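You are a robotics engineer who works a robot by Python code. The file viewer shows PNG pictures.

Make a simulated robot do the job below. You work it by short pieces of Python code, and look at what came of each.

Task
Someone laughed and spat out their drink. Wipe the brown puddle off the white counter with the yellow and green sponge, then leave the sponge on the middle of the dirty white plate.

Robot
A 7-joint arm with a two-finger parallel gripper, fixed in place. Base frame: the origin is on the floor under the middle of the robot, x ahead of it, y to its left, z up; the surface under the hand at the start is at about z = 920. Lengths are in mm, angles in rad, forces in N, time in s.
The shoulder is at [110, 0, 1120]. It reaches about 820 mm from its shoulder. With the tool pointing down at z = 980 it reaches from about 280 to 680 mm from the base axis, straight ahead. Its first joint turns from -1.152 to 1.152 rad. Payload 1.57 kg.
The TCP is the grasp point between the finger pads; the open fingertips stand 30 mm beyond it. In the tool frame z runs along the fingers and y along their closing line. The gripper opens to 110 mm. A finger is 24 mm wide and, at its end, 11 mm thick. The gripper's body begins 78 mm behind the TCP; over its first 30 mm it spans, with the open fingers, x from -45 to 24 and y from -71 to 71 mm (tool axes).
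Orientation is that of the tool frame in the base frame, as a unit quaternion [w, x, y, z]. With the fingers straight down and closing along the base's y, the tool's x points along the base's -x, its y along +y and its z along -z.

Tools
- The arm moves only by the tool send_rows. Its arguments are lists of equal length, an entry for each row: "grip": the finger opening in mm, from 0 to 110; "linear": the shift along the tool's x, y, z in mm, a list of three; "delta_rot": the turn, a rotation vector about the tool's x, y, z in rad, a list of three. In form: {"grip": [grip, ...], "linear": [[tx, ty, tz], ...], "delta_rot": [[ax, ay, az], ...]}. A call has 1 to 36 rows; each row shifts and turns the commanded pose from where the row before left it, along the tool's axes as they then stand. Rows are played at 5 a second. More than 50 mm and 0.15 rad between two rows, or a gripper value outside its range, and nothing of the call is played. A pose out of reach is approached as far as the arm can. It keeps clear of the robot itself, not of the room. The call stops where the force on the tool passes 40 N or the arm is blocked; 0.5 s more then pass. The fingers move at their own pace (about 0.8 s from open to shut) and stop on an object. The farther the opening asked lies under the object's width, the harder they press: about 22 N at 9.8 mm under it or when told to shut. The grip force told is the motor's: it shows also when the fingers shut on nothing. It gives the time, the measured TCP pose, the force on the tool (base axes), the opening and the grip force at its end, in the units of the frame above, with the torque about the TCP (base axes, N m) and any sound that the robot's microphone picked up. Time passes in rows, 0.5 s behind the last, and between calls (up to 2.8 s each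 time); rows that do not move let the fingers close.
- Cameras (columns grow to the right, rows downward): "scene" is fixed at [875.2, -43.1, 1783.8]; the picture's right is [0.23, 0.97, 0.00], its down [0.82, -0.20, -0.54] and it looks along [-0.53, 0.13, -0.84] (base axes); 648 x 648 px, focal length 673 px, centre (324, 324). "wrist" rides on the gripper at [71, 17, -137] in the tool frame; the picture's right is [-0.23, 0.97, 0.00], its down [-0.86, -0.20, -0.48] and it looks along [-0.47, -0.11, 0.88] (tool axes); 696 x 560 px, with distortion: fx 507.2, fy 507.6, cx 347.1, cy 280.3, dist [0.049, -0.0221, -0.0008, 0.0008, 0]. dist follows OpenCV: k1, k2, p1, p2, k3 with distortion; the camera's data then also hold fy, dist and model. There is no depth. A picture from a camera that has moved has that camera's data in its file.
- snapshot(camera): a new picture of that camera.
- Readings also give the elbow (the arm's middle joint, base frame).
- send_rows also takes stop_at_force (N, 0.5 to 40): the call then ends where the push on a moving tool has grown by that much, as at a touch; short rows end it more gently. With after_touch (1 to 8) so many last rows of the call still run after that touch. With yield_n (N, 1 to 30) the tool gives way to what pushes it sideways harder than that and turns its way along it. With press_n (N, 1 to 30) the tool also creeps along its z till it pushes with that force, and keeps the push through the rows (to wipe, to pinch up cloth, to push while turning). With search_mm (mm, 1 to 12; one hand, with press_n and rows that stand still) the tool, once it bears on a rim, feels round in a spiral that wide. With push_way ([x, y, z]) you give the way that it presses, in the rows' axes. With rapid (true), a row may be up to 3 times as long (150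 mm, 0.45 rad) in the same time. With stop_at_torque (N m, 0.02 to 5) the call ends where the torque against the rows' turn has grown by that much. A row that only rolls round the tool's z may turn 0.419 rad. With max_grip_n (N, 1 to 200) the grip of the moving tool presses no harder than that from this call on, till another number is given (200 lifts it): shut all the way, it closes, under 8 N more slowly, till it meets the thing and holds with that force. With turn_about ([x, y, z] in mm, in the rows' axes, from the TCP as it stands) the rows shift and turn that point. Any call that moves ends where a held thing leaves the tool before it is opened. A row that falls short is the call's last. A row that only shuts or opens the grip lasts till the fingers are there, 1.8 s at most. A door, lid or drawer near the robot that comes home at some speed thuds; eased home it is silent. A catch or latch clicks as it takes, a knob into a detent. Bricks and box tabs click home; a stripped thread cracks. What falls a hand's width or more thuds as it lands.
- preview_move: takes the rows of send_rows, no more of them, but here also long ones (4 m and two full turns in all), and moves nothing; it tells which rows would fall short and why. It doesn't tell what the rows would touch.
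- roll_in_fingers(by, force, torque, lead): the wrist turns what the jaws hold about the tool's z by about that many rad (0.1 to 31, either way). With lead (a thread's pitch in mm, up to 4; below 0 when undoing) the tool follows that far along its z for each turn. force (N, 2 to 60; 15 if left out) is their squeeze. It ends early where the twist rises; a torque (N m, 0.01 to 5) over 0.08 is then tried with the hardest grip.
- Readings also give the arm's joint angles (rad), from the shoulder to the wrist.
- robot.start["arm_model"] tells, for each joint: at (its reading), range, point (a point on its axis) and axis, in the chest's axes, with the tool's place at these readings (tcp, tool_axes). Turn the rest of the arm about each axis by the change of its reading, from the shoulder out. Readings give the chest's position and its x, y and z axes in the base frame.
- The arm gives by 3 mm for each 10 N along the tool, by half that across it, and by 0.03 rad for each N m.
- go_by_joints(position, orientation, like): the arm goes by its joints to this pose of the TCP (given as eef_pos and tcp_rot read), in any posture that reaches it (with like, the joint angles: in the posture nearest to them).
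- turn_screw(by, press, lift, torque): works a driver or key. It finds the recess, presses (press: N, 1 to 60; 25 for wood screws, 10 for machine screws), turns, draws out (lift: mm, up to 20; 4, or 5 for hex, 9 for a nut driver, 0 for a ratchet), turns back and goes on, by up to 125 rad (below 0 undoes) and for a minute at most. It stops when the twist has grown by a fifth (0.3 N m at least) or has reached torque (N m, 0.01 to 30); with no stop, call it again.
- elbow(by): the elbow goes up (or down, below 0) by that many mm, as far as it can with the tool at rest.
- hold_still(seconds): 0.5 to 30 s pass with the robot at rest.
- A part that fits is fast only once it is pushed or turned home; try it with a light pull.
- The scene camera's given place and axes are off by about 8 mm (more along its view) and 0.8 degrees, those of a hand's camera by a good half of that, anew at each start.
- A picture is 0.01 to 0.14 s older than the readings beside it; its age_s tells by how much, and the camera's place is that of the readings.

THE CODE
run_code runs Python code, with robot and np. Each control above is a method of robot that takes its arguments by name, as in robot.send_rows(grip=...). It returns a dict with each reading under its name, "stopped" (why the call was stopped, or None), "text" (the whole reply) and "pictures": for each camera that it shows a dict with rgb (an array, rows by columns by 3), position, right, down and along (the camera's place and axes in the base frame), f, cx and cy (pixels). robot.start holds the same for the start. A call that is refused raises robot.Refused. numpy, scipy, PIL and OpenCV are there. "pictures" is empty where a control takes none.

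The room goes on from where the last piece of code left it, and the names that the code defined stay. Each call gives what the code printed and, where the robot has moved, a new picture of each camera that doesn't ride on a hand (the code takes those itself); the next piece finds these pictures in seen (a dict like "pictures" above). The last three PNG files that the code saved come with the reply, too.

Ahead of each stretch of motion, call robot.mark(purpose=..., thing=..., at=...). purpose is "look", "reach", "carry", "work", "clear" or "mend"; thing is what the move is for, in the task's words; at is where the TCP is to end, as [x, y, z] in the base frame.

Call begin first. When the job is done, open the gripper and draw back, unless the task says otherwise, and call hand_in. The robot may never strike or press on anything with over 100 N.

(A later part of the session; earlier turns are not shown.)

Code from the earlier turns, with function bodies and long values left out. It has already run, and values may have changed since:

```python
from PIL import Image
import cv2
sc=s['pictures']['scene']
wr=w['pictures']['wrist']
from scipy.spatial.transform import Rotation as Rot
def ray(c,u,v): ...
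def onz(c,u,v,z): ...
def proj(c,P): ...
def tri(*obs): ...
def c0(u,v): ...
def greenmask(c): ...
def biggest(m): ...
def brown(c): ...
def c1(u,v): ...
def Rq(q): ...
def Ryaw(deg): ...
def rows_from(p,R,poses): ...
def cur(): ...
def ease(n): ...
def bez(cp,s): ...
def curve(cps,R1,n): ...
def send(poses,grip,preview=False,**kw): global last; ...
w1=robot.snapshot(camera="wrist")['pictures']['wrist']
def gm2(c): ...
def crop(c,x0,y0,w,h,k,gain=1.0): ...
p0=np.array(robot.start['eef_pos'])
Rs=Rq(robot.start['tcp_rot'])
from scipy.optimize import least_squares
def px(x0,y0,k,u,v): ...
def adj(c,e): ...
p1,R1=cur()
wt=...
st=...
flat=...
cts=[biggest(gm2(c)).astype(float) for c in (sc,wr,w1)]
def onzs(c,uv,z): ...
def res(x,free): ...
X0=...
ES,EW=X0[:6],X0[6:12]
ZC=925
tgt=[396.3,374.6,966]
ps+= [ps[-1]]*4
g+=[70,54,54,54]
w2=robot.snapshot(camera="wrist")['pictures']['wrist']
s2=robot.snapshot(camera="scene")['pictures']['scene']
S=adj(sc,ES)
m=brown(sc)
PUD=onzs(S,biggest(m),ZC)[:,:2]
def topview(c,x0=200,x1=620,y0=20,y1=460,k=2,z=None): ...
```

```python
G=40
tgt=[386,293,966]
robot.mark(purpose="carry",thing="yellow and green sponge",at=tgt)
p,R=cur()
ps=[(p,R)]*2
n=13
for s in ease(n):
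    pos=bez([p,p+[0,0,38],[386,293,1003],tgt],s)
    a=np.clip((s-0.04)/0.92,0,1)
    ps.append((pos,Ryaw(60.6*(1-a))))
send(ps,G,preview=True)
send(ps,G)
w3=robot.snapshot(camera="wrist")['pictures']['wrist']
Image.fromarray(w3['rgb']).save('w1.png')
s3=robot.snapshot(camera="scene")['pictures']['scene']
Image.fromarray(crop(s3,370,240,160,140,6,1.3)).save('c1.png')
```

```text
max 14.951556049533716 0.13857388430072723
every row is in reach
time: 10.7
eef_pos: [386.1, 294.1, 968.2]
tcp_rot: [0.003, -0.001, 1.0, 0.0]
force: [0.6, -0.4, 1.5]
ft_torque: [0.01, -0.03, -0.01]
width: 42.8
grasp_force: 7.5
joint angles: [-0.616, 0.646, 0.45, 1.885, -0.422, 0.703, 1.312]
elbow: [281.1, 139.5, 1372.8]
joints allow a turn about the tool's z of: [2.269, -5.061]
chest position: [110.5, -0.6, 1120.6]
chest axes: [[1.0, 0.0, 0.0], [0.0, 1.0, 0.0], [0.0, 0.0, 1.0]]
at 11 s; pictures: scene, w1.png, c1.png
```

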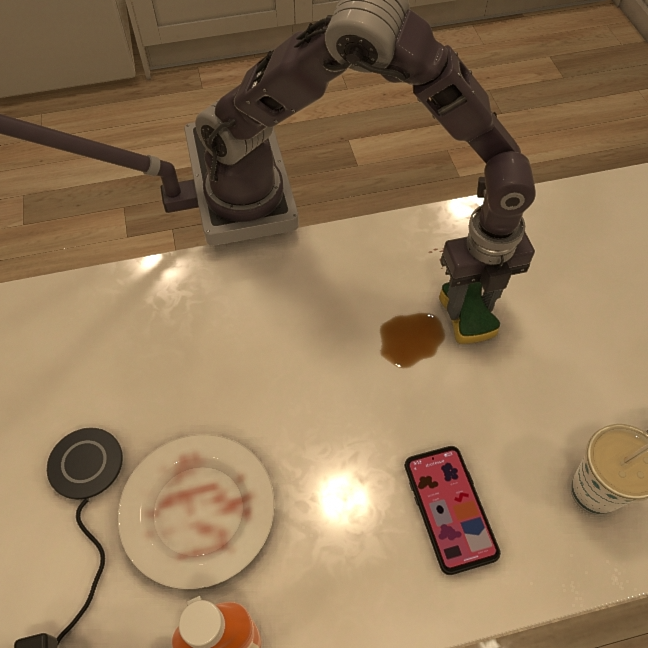

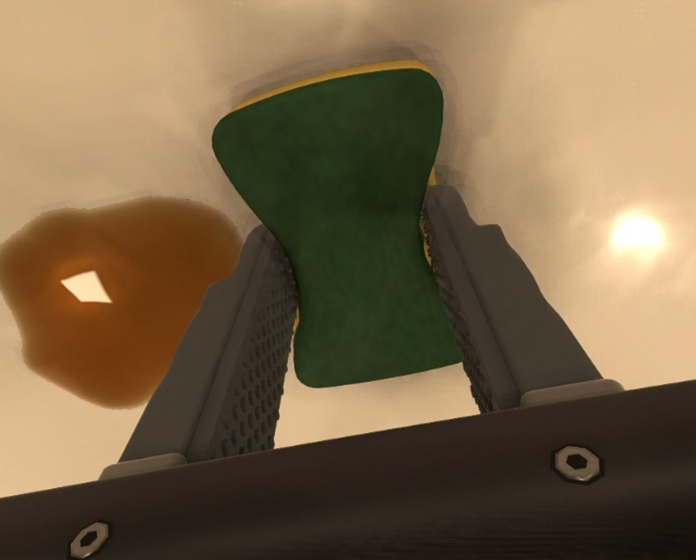

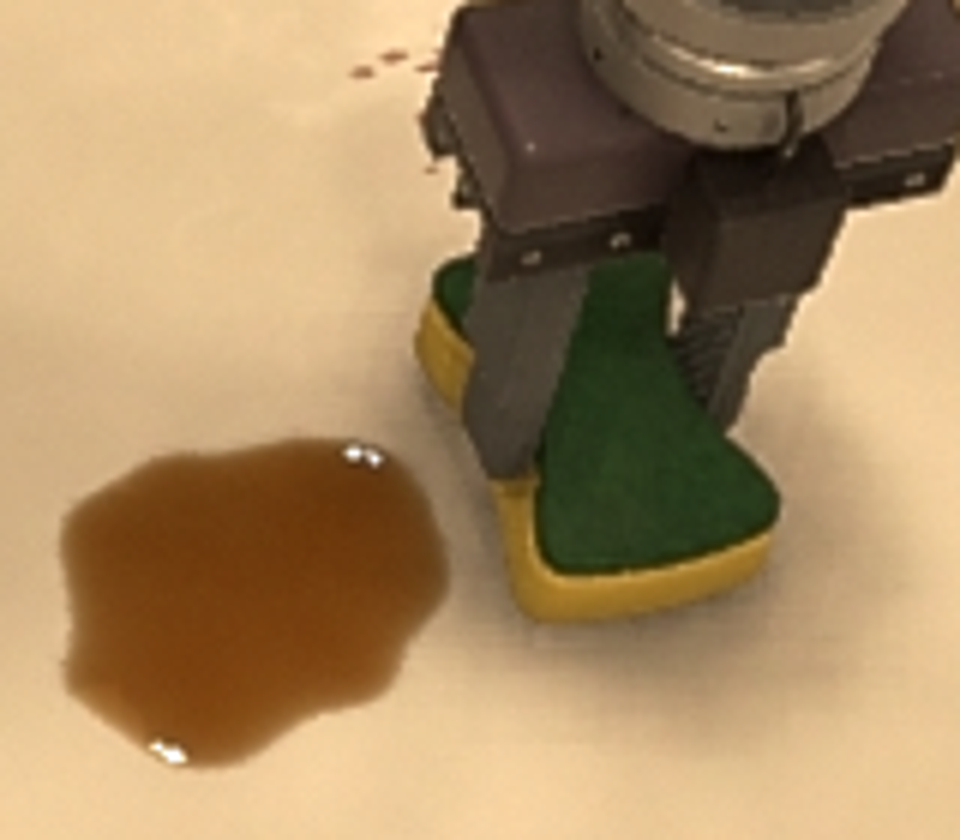

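```python
S3=adj(s3,ES); m=brown(s3); m[:290]=0;m[390:]=0;m[:,447:]=0
P=onzs(S3,biggest(m),ZC)[:,:2]; print(P.min(0),P.max(0))
robot.mark(purpose="work",thing="brown puddle",at=[388,135,962])
p,R=cur()
steps=[0,0,0,3,6,9]+[10]*13+[7,4]
lin=[[-(2/len(steps)),-float(s),0] for s in steps]
lin[0][2]=2;lin[1][2]=2
last=robot.send_rows(grip=[G]*len(lin),linear=lin,delta_rot=[[0,0,0]]*len(lin),press_n=5)
print(last['text'])
def look(x0=330,y0=250,w=180,h=150,k=6):
    global ws,ss
    ws=robot.snapshot(camera="wrist")['pictures']['wrist']
    Image.fromarray(ws['rgb']).save('w1.png')
    ss=robot.snapshot(camera="scene")['pictures']['scene']
    Image.fromarray(crop(ss,x0,y0,w,h,k,1.15)).save('c1.png')
look()
```

```text
[365.577 154.666] [444.851 246.583]
time: 15.3
eef_pos: [388.3, 134.9, 962.5]
tcp_rot: [0.002, -0.001, 1.0, 0.002]
force: [-0.9, 2.0, 4.7]
ft_torque: [0.09, 0.01, 0.03]
width: 43.2
grasp_force: 7.8
joint angles: [-0.288, 0.463, 0.384, 2.307, -0.414, 0.429, 1.011]
elbow: [273.8, 58.5, 1411.3]
joints allow a turn about the tool's z of: [3.142, -4.887]
chest position: [110.4, -0.6, 1120.6]
chest axes: [[1.0, 0.0, 0.0001], [0.0, 1.0, 0.0], [-0.0001, 0.0, 1.0]]
at 15 s; pictures: scene, w1.png, c1.png
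```

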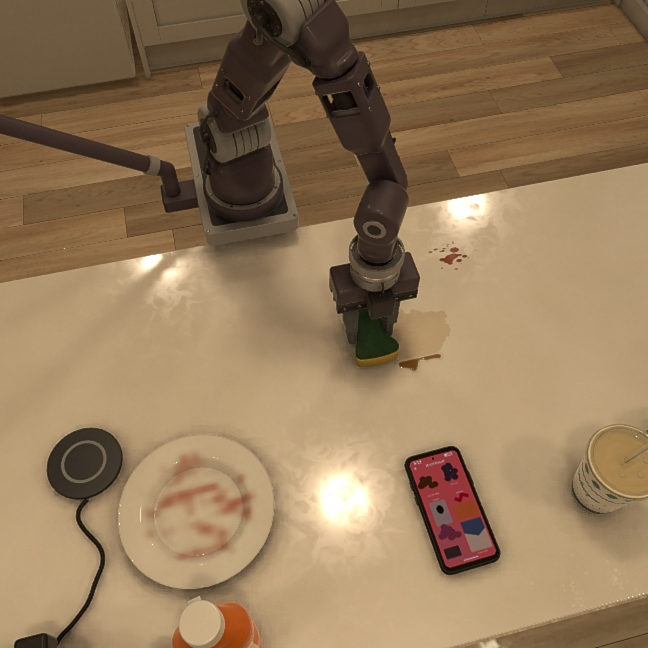

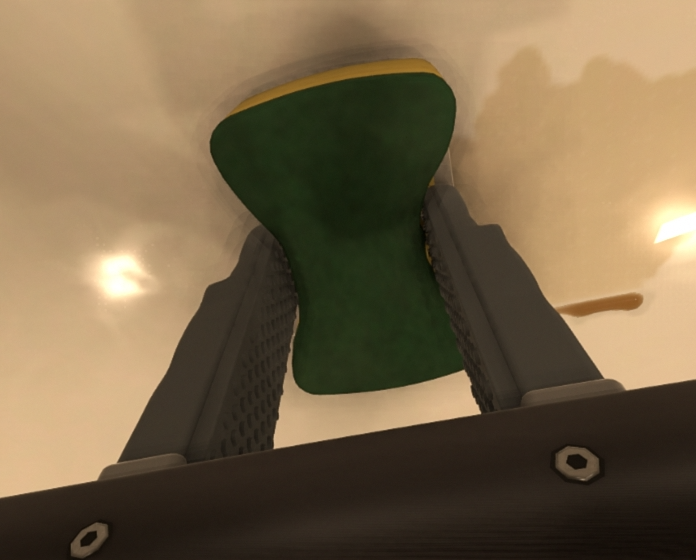

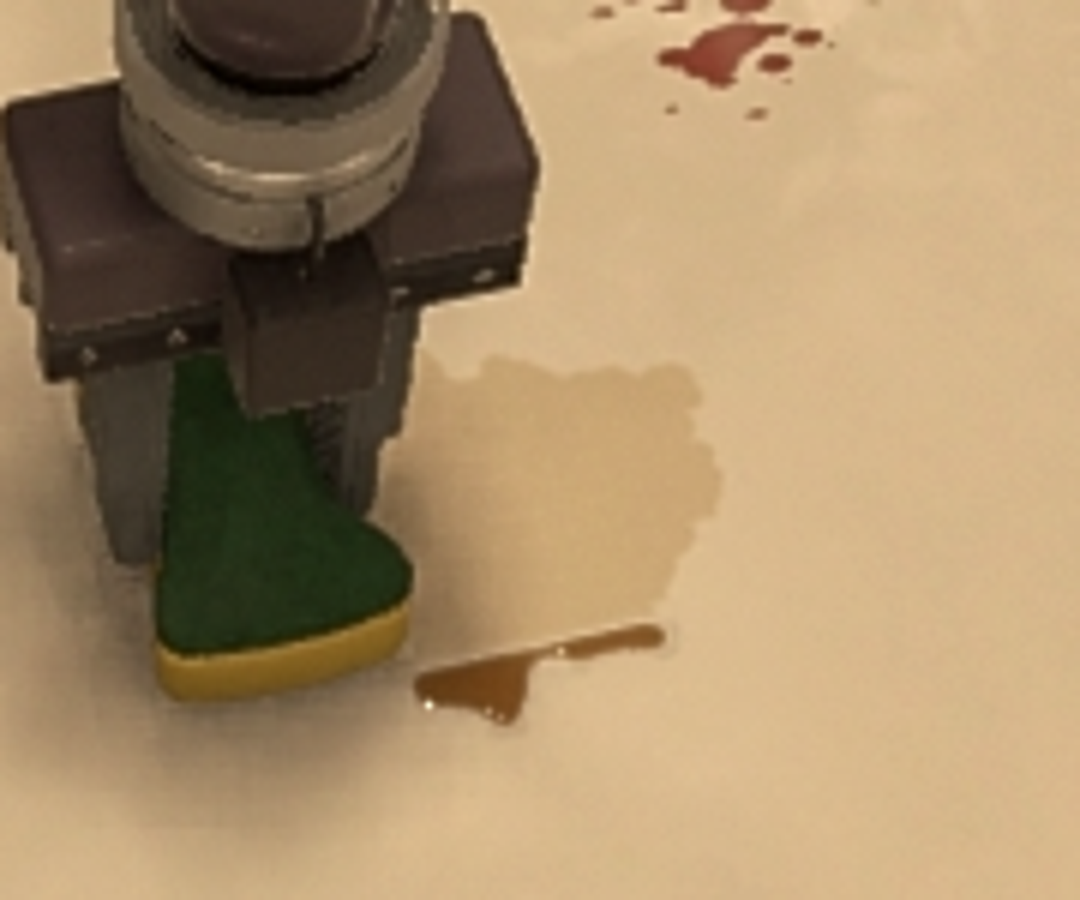

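```python
print(onzs(adj(ss,ES),[px(330,250,6,*q) for q in [(415,688),(510,725),(665,635),(720,480),(690,370),(425,350)]],ZC).round())
def resample(pts,step,ramp=True):
    from scipy.interpolate import splprep,splev
    pts=np.array(pts,float)
    seg=np.r_[0,np.cumsum(np.linalg.norm(np.diff(pts,axis=0),axis=1))]
    n=int(np.ceil(seg[-1]/step))+(1 if ramp else 0)
    w=np.ones(n)
    if ramp: w[0]=.5;w[-1]=.5
    s=np.cumsum(w)/w.sum()*seg[-1]
    return np.c_[np.interp(s,seg,pts[:,0]),np.interp(s,seg,pts[:,1])]
def wipe(pts,step,F):
    global last
    p,R=cur()
    Q=resample([p[:2]]+list(pts),step)
    d=np.diff(np.vstack([p[:2],Q]),axis=0)
    lin=[[float(-a),float(b),0] for a,b in d]
    print(len(lin),'rows')
    last=robot.send_rows(grip=[G]*len(lin),linear=lin,delta_rot=[[0,0,0]]*len(lin),press_n=F)
    print(last['text'])
arc=[[404-16*np.cos(a),130-16*np.sin(a)] for a in np.linspace(0,np.pi,12)]
robot.mark(purpose="work",thing="brown puddle",at=[418,292,962])
wipe(arc+[[418,292]],11,6)
look()
```

```text
[[443. 168. 925.]
 [458. 188. 925.]
 [443. 232. 925.]
 [403. 260. 925.]
 [370. 264. 925.]
 [349. 200. 925.]]
21 rows
time: 19.9
eef_pos: [418.9, 288.7, 961.6]
tcp_rot: [0.002, -0.001, 1.0, -0.004]
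force: [-0.2, -2.3, 5.7]
ft_torque: [-0.17, -0.01, 0.0]
width: 43.2
grasp_force: 7.3
joint angles: [-0.597, 0.7, 0.4, 1.784, -0.393, 0.742, 1.206]
elbow: [301.1, 139.4, 1361.5]
joints allow a turn about the tool's z of: [2.443, -4.887]
chest position: [110.4, -0.7, 1120.6]
chest axes: [[1.0, 0.0, 0.0001], [0.0, 1.0, 0.0001], [-0.0001, -0.0001, 1.0]]
at 20 s; pictures: scene, w1.png, c1.png
```

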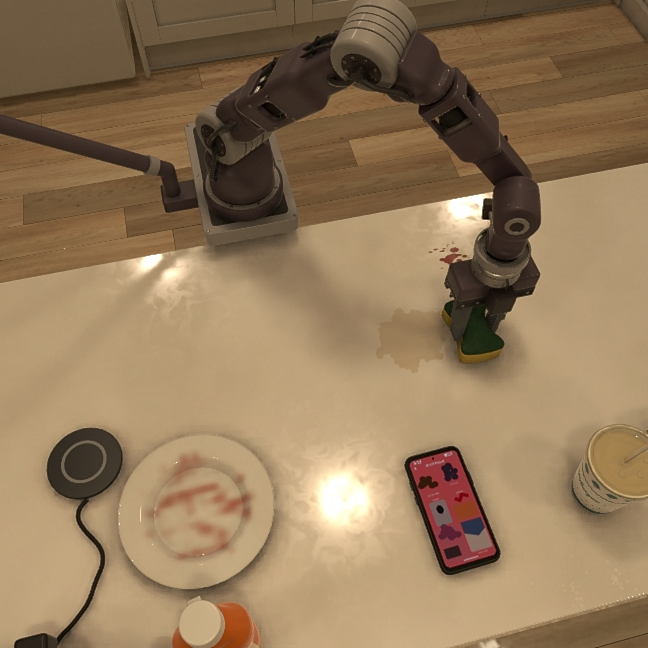

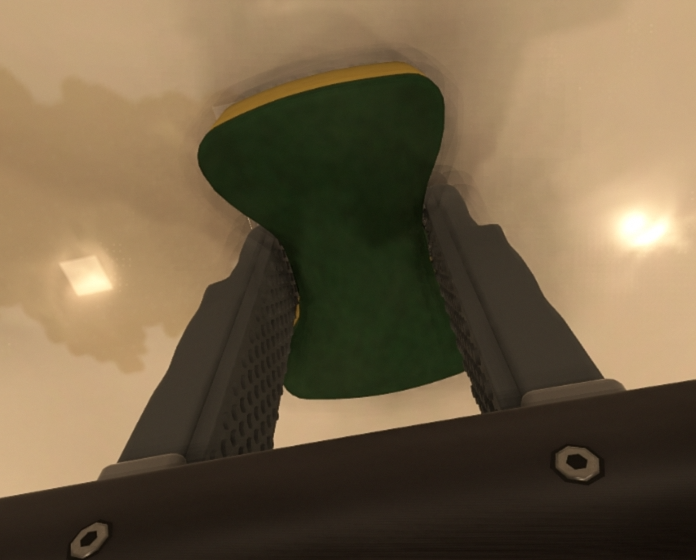

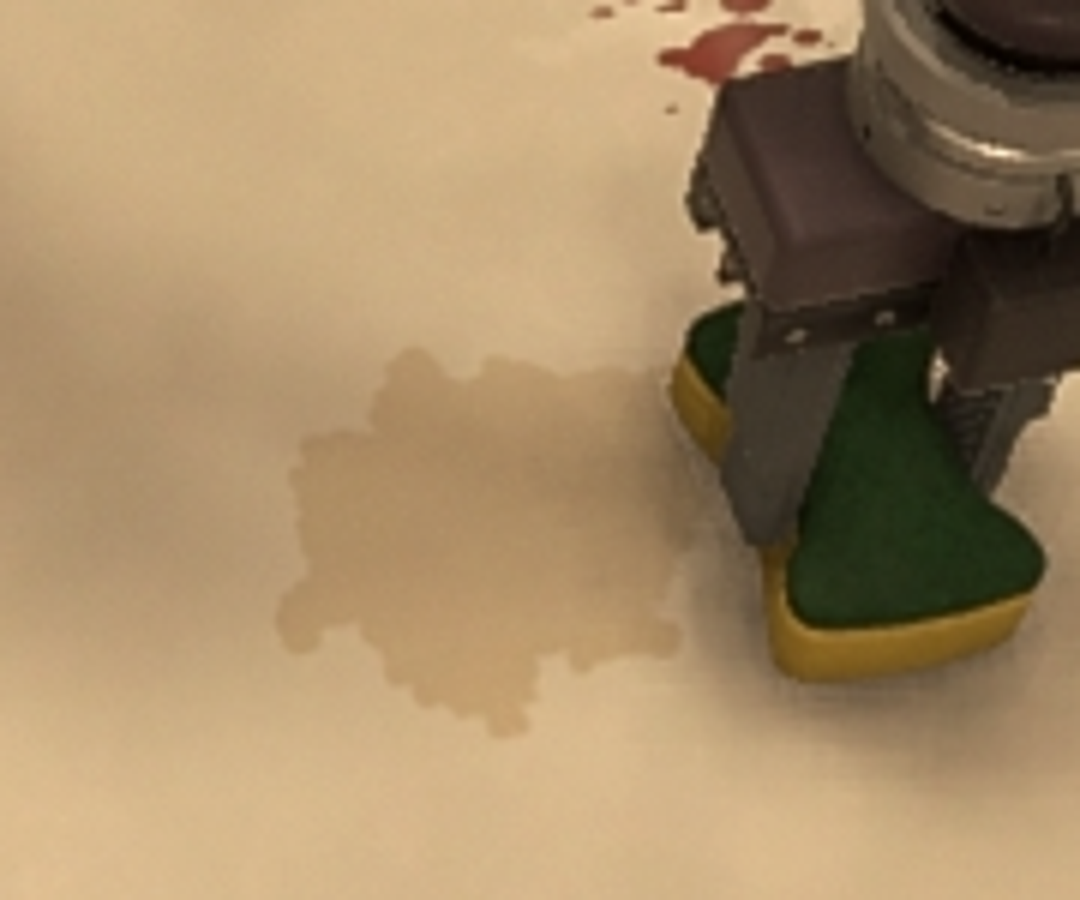

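```python
hist=[ss]
def chroma(c,**kw):
    t=topview(adj(c,ES),x0=300,x1=510,y0=80,y1=330,k=4).astype(float)
    t=cv2.GaussianBlur(t,(0,0),4)
    return t[...,2]/t[...,0]
def showch(cs,name='c0.png'):
    ims=[np.clip((chroma(c)-0.5)/0.2*255,0,255).astype(np.uint8) for c in cs]
    Image.fromarray(np.hstack(ims)).save(name)
def stat(c):
    ch=chroma(c)
    f=lambda x,y: round(float(ch[(x-300)*4-12:(x-300)*4+12,(y-80)*4-12:(y-80)*4+12].mean()),3)
    print('in',[f(*q) for q in [(355,197),(380,175),(400,200),(400,230),(430,185),(445,185),(420,152)]],'out',[f(*q) for q in [(335,190),(400,125),(475,190),(460,150)]])
stat(sc);stat(ss); showch([ss])
```

```text
in [0.444, 0.073, 0.18, 0.101, 0.08, 0.328, 0.325] out [0.653, 0.647, 0.652, 0.651]
in [0.578, 0.569, 0.573, 0.567, 0.581, 0.57, 0.588] out [0.647, 0.63, 0.65, 0.649]
at 20 s; pictures: c0.png
```

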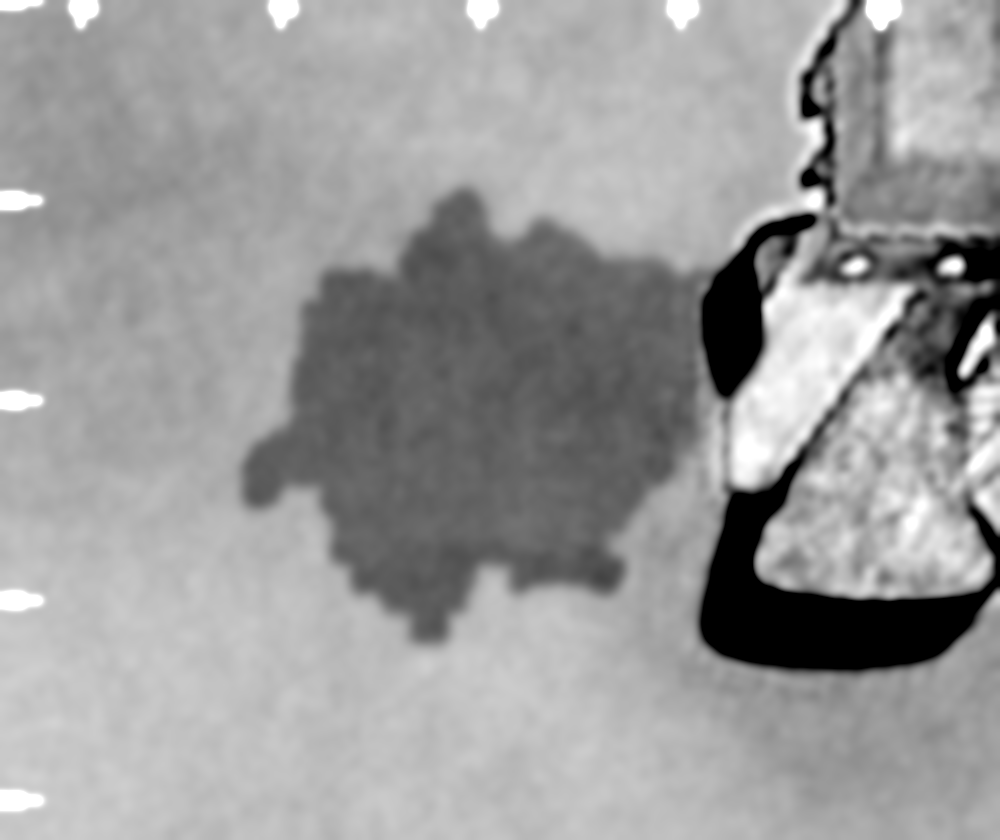

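```python
top=[[402+17*np.cos(a),286+10*np.sin(a)] for a in np.linspace(0.3,np.pi,8)]
bot=[[403-18*np.cos(a),128-16*np.sin(a)] for a in np.linspace(0,np.pi,12)]
robot.mark(purpose="work",thing="brown puddle",at=[421,300,960])
wipe(top+bot+[[421,303]],13.5,8)
look(); hist.append(ss); stat(ss); showch([ss])
```

```text
33 rows
time: 27.1
eef_pos: [422.0, 302.1, 959.1]
tcp_rot: [0.002, -0.001, 1.0, -0.005]
force: [-0.3, -4.4, 9.1]
ft_torque: [-0.21, 0.0, 0.01]
width: 43.3
grasp_force: 7.8
joint angles: [-0.653, 0.726, 0.354, 1.717, -0.353, 0.766, 1.182]
elbow: [297.4, 154.3, 1354.1]
joints allow a turn about the tool's z of: [2.443, -4.887]
chest position: [110.4, -0.7, 1120.6]
chest axes: [[1.0, 0.0, 0.0001], [0.0, 1.0, 0.0001], [-0.0001, -0.0001, 1.0]]
in [0.597, 0.6, 0.603, 0.596, 0.607, 0.593, 0.605] out [0.636, 0.628, 0.649, 0.655]
at 27 s; pictures: scene, w1.png, c1.png, c0.png
```

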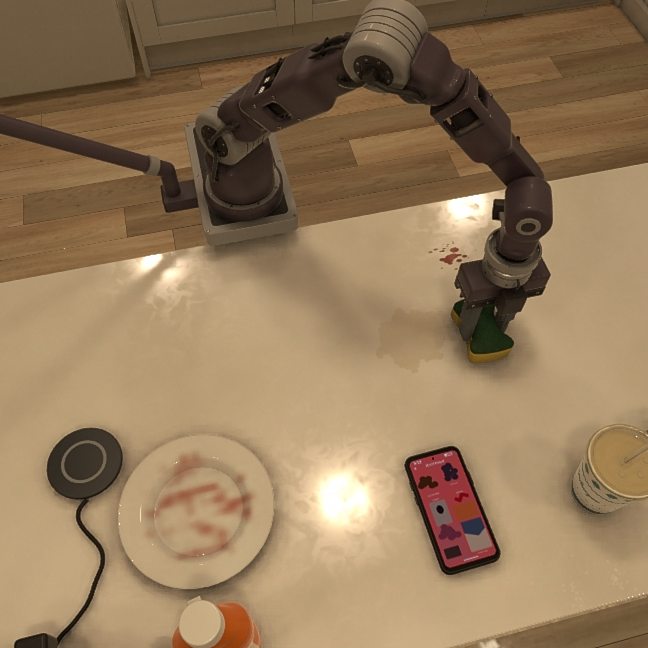

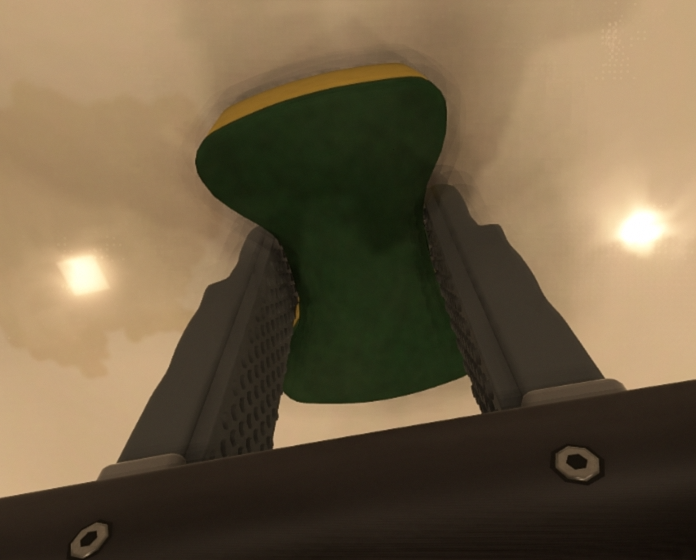

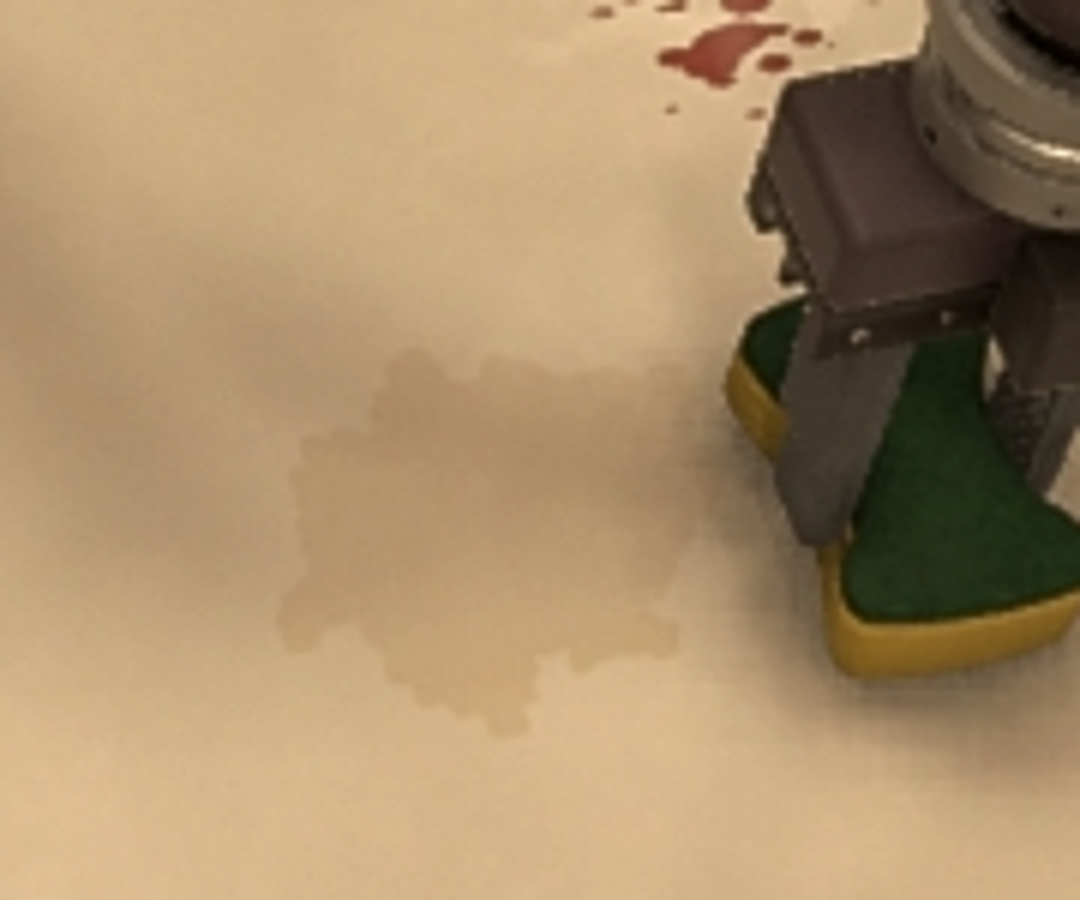

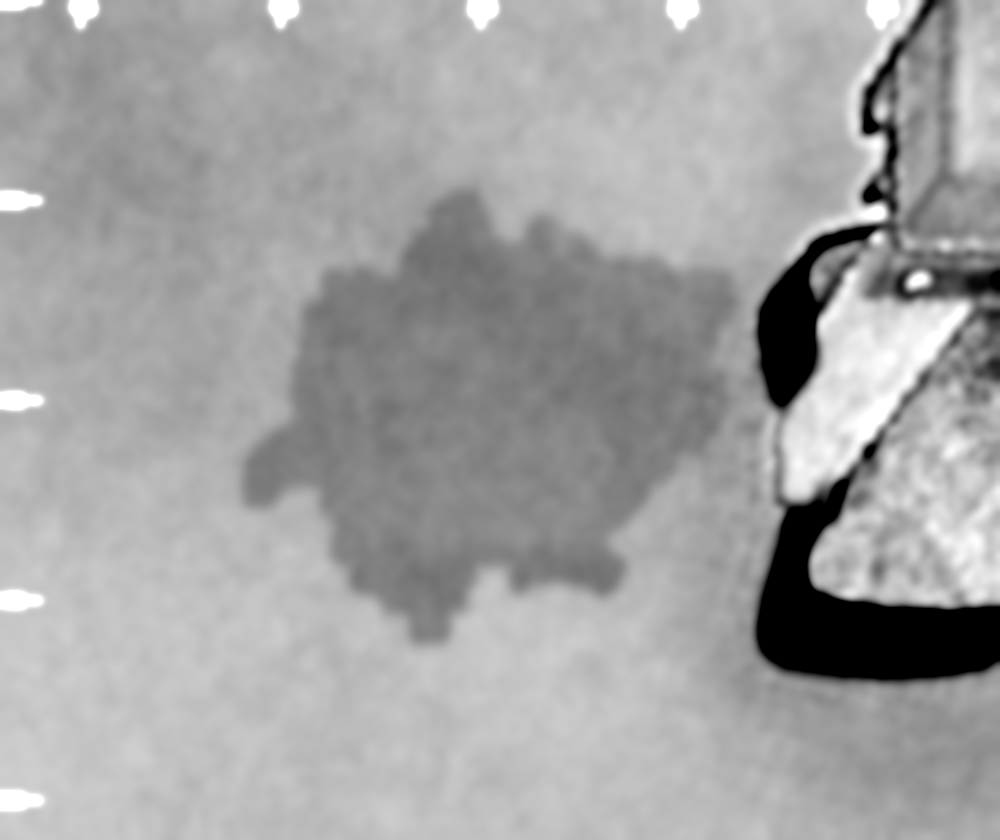

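```python
def avgsnap(n=4):
    cs=[robot.snapshot(camera="scene")['pictures']['scene'] for _ in range(n)]
    c=dict(cs[0]); c['rgb']=np.mean([k['rgb'] for k in cs],0).round().astype(np.uint8); return c
a=avgsnap(); stat(a)
last=robot.hold_still(seconds=4); print(last['text'])
b=avgsnap(); stat(b)
showch([a,b])
```

```text
in [0.595, 0.598, 0.603, 0.596, 0.606, 0.595, 0.607] out [0.635, 0.63, 0.649, 0.651]
time: 31.1
eef_pos: [422.1, 302.1, 959.1]
tcp_rot: [0.002, -0.001, 1.0, -0.004]
force: [0.4, -4.6, 7.2]
mean force: [0.07, -4.21, 7.86]
ft_torque: [-0.18, 0.04, 0.03]
width: 43.3
grasp_force: 8.4
joint angles: [-0.653, 0.726, 0.354, 1.717, -0.353, 0.766, 1.18]
elbow: [297.4, 154.3, 1354.1]
chest position: [110.4, -0.7, 1120.6]
chest axes: [[1.0, 0.0, 0.0001], [0.0, 1.0, 0.0001], [-0.0001, -0.0001, 1.0]]
in [0.606, 0.611, 0.613, 0.611, 0.618, 0.607, 0.617] out [0.634, 0.63, 0.649, 0.652]
at 31 s; pictures: scene, c0.png
```

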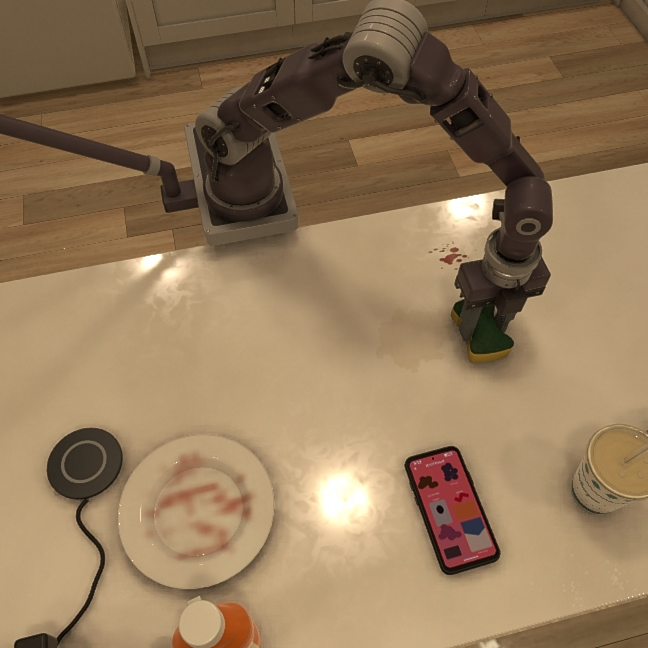

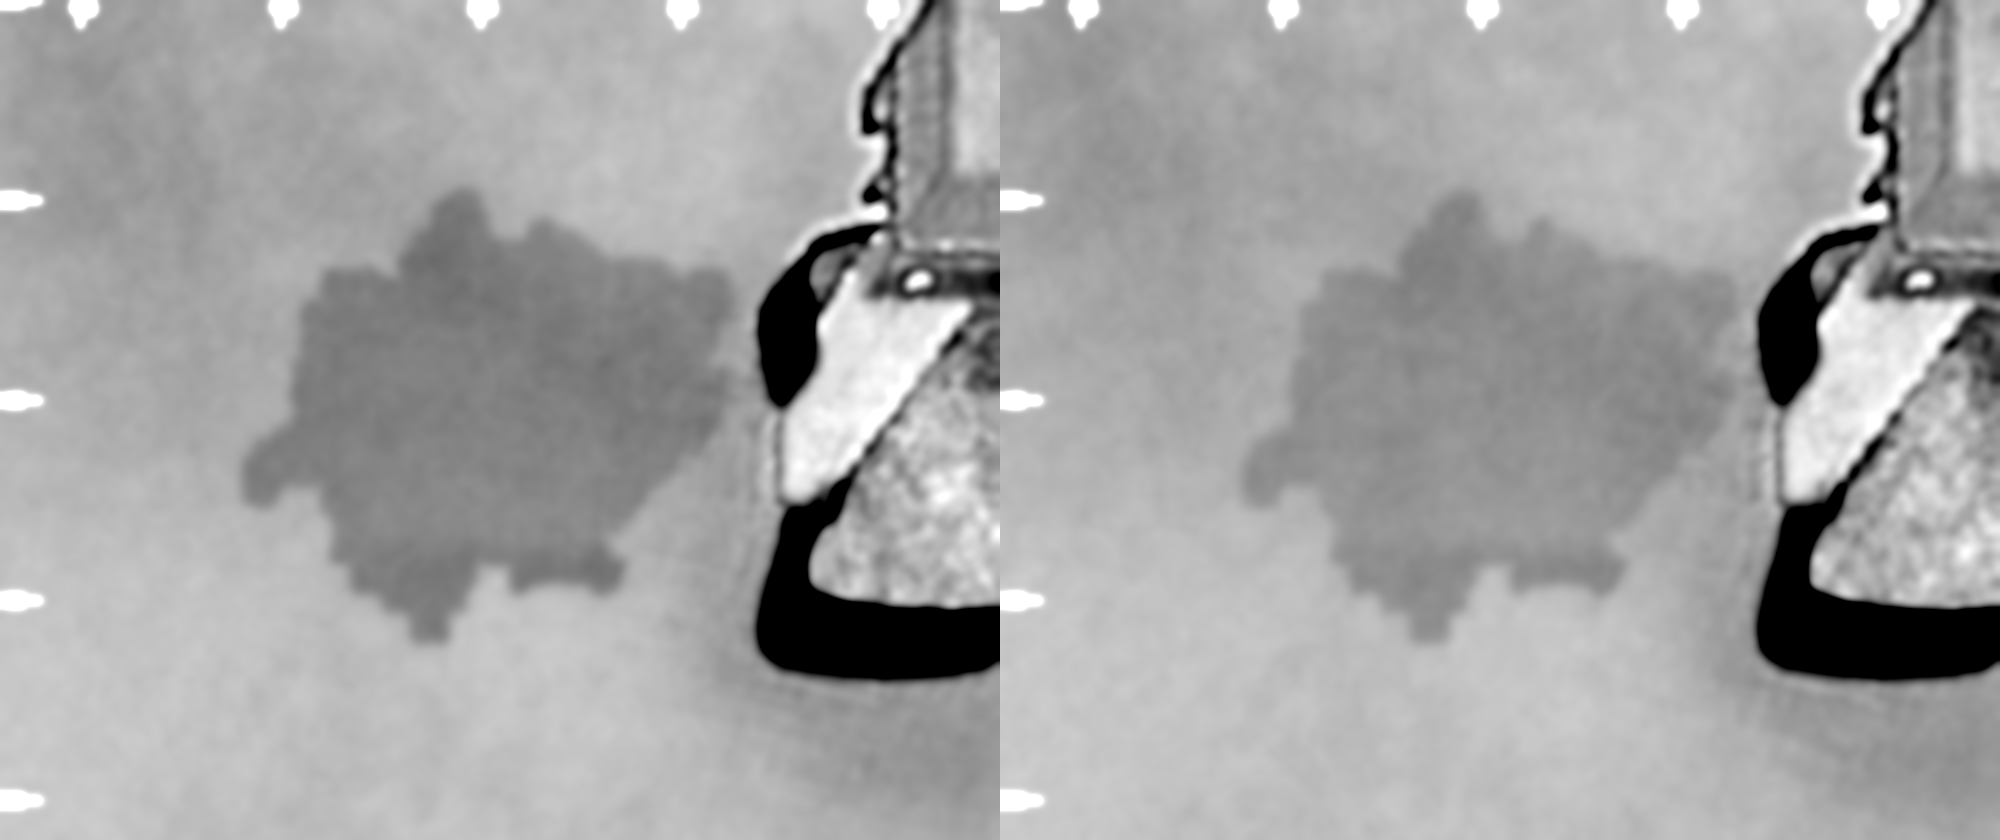

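```python
tgt=[589,-144,1012]
robot.mark(purpose="carry",thing="sponge to the dirty white plate",at=tgt)
p,R=cur()
ps=curve([p+[0,0,85],[440,120,1040],[560,-110,1055],tgt],Ryaw(0),22)
send(ps,G,preview=True)
send(ps,G)
look(90,380,220,230,5)
```

```text
max 48.52947194631675 0.0006521639537806198
every row is in reach
time: 35.8
eef_pos: [585.9, -142.7, 1005.5]
tcp_rot: [0.0, 0.0, 1.0, 0.002]
force: [0.4, 0.2, -0.1]
ft_torque: [0.01, 0.0, 0.01]
width: 42.3
grasp_force: 6.7
joint angles: [0.389, 0.822, 0.37, 1.276, -0.298, 1.098, 0.007]
elbow: [357.4, -90.1, 1332.8]
joints allow a turn about the tool's z of: [3.491, -3.491]
chest position: [110.5, -0.6, 1120.6]
chest axes: [[1.0, 0.0, 0.0], [0.0, 1.0, 0.0], [0.0, 0.0, 1.0]]
at 36 s; pictures: scene, w1.png, c1.png
```

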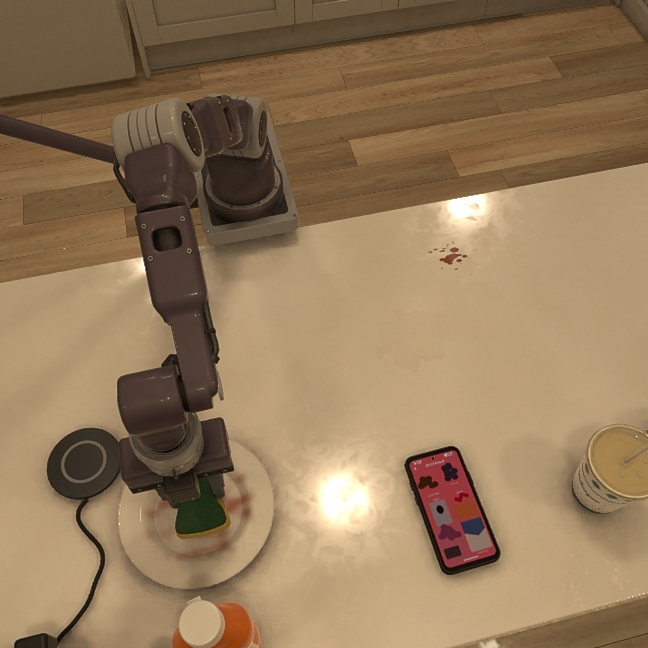

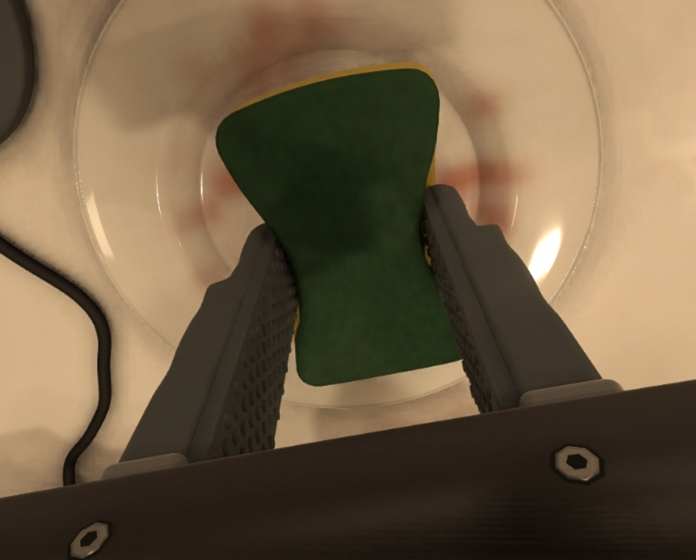

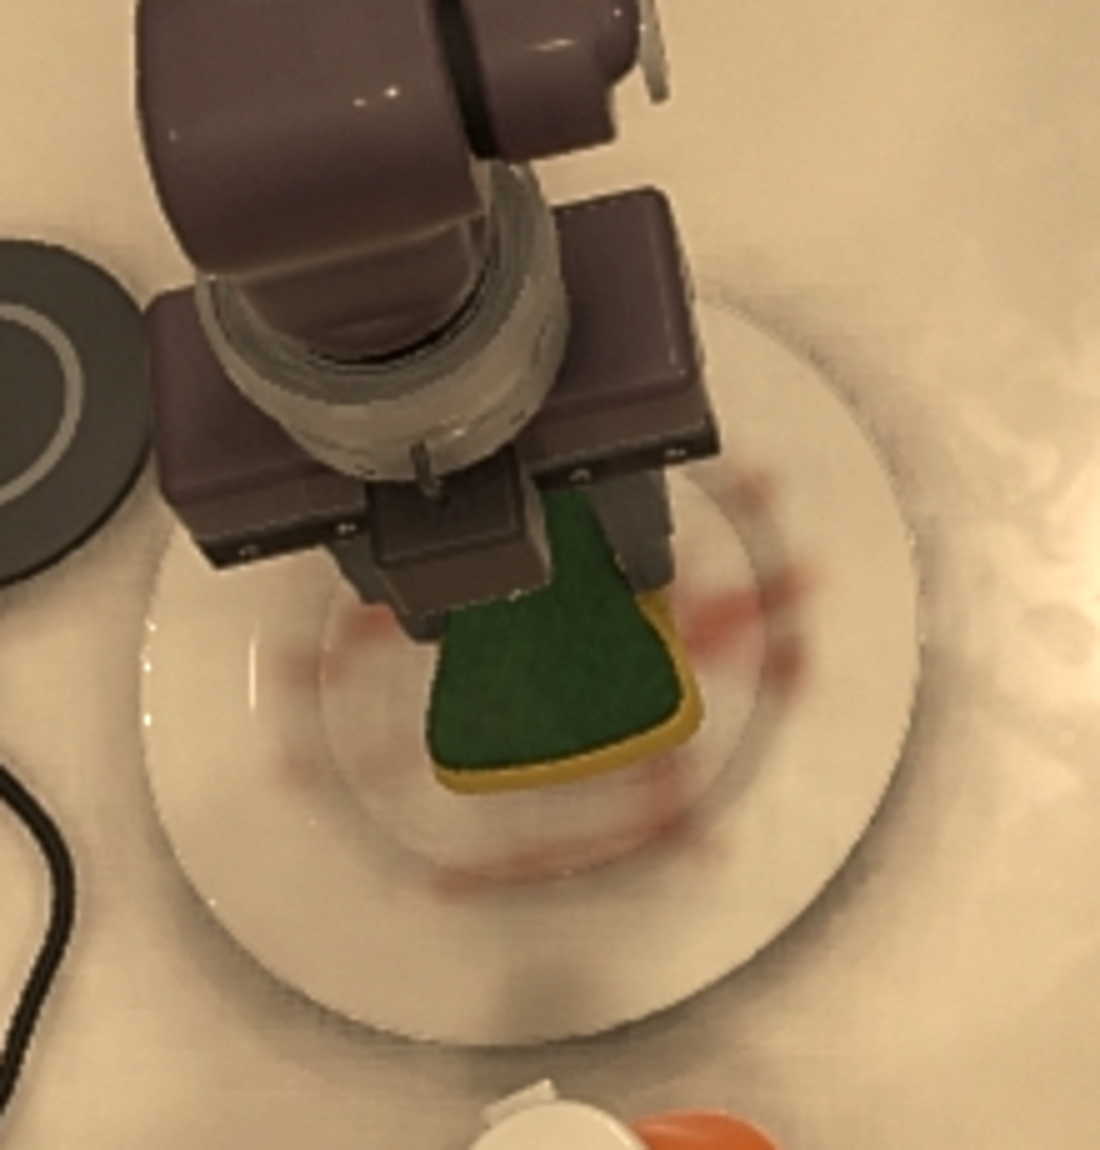

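```python
W=adj(ws,EW)
def circ(P):
    A=np.c_[2*P[:,:2],np.ones(len(P))];x=np.linalg.lstsq(A,(P[:,:2]**2).sum(1),rcond=None)[0]
    r=np.sqrt(x[2]+x[0]**2+x[1]**2); return x[:2].round(1),round(r,1),np.std(np.linalg.norm(P[:,:2]-x[:2],axis=1)).round(2)
rim=[(120,2),(88,70),(75,150),(84,225),(113,290),(165,349),(350,408),(440,393),(570,268),(603,150),(590,70),(553,3)]
well=[(201,185),(210,240),(478,180),(463,125),(340,49)]
for z in (935,940,945,950): print('rim',z,circ(onzs(W,rim,z)),circ(onzs(S,[c1(*p)[1:] for p in [(352,480),(690,140),(978,410),(640,757),(420,270),(900,630),(420,655),(900,225)]],z)))
for z in (925,930,935): print('well',z,circ(onzs(W,well,z)))
p,R=cur()
ct=biggest(gm2(ws)); P=onzs(W,ct,p[2]-11.5); print(p,P.min(0),P.max(0))
print(cv2.minAreaRect(P[:,:2].astype(np.float32)))
im=ws['rgb'].copy()
for q in rim+well: cv2.circle(im,q,2,(0,0,255),-1)
Image.fromarray(im).resize((1392,1120)).save('c0.png')
```

```text
rim 935 (array([ 594.9, -150.3]), np.float64(103.7), np.float64(1.01)) (array([ 586.5, -146.3]), np.float64(99.3), np.float64(1.01))
rim 940 (array([ 592.9, -149.7]), np.float64(101.1), np.float64(0.98)) (array([ 588.2, -145.7]), np.float64(98.7), np.float64(1.0))
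rim 945 (array([ 591. , -149.2]), np.float64(98.4), np.float64(0.96)) (array([ 589.9, -145.1]), np.float64(98.1), np.float64(1.0))
rim 950 (array([ 589. , -148.6]), np.float64(95.7), np.float64(0.93)) (array([ 591.6, -144.6]), np.float64(97.5), np.float64(0.99))
well 925 (array([ 592.1, -149.4]), np.float64(58.4), np.float64(0.56))
well 930 (array([ 590.3, -148.9]), np.float64(56.9), np.float64(0.54))
well 935 (array([ 588.5, -148.4]), np.float64(55.5), np.float64(0.53))
[ 585.9 -142.7 1005.5] [ 535.872 -170.042  994.   ] [ 629.996 -111.332  994.   ]
((582.9729614257812, -140.67724609375), (58.10396957397461, 94.15180206298828), 89.5558853149414)
at 36 s; pictures: c0.png
```

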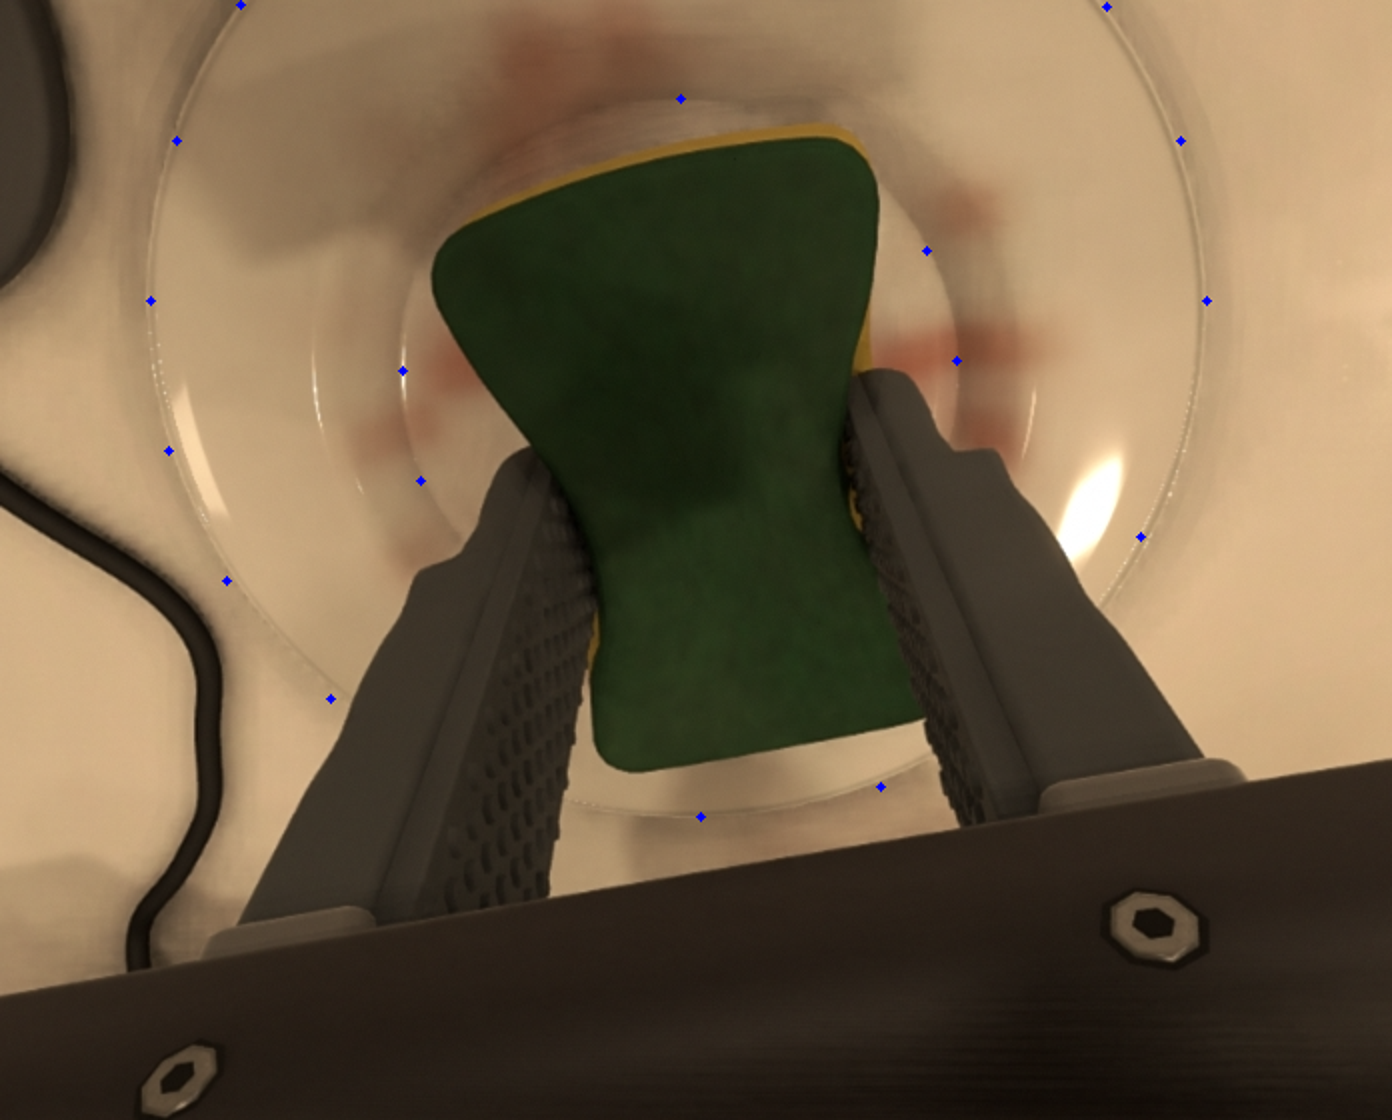

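```python
tgt=[592,-150,969.5]
robot.mark(purpose="carry",thing="sponge onto the middle of the dirty white plate",at=tgt)
ps=curve([[592,-150,995],tgt],Ryaw(0),7)
send(ps,G)
look(90,380,220,230,5)
```

```text
time: 37.5
eef_pos: [591.1, -149.1, 972.0]
tcp_rot: [0.0, 0.0, 1.0, 0.002]
force: [0.0, 0.0, 4.0]
ft_torque: [0.02, 0.07, -0.01]
width: 43.0
grasp_force: 7.2
joint angles: [0.389, 0.89, 0.351, 1.276, -0.314, 1.03, 0.002]
elbow: [368.7, -95.8, 1310.7]
joints allow a turn about the tool's z of: [3.491, -3.491]
chest position: [110.4, -0.6, 1120.6]
chest axes: [[1.0, 0.0, 0.0001], [0.0, 1.0, 0.0], [-0.0001, 0.0, 1.0]]
at 38 s; pictures: scene, w1.png, c1.png
```

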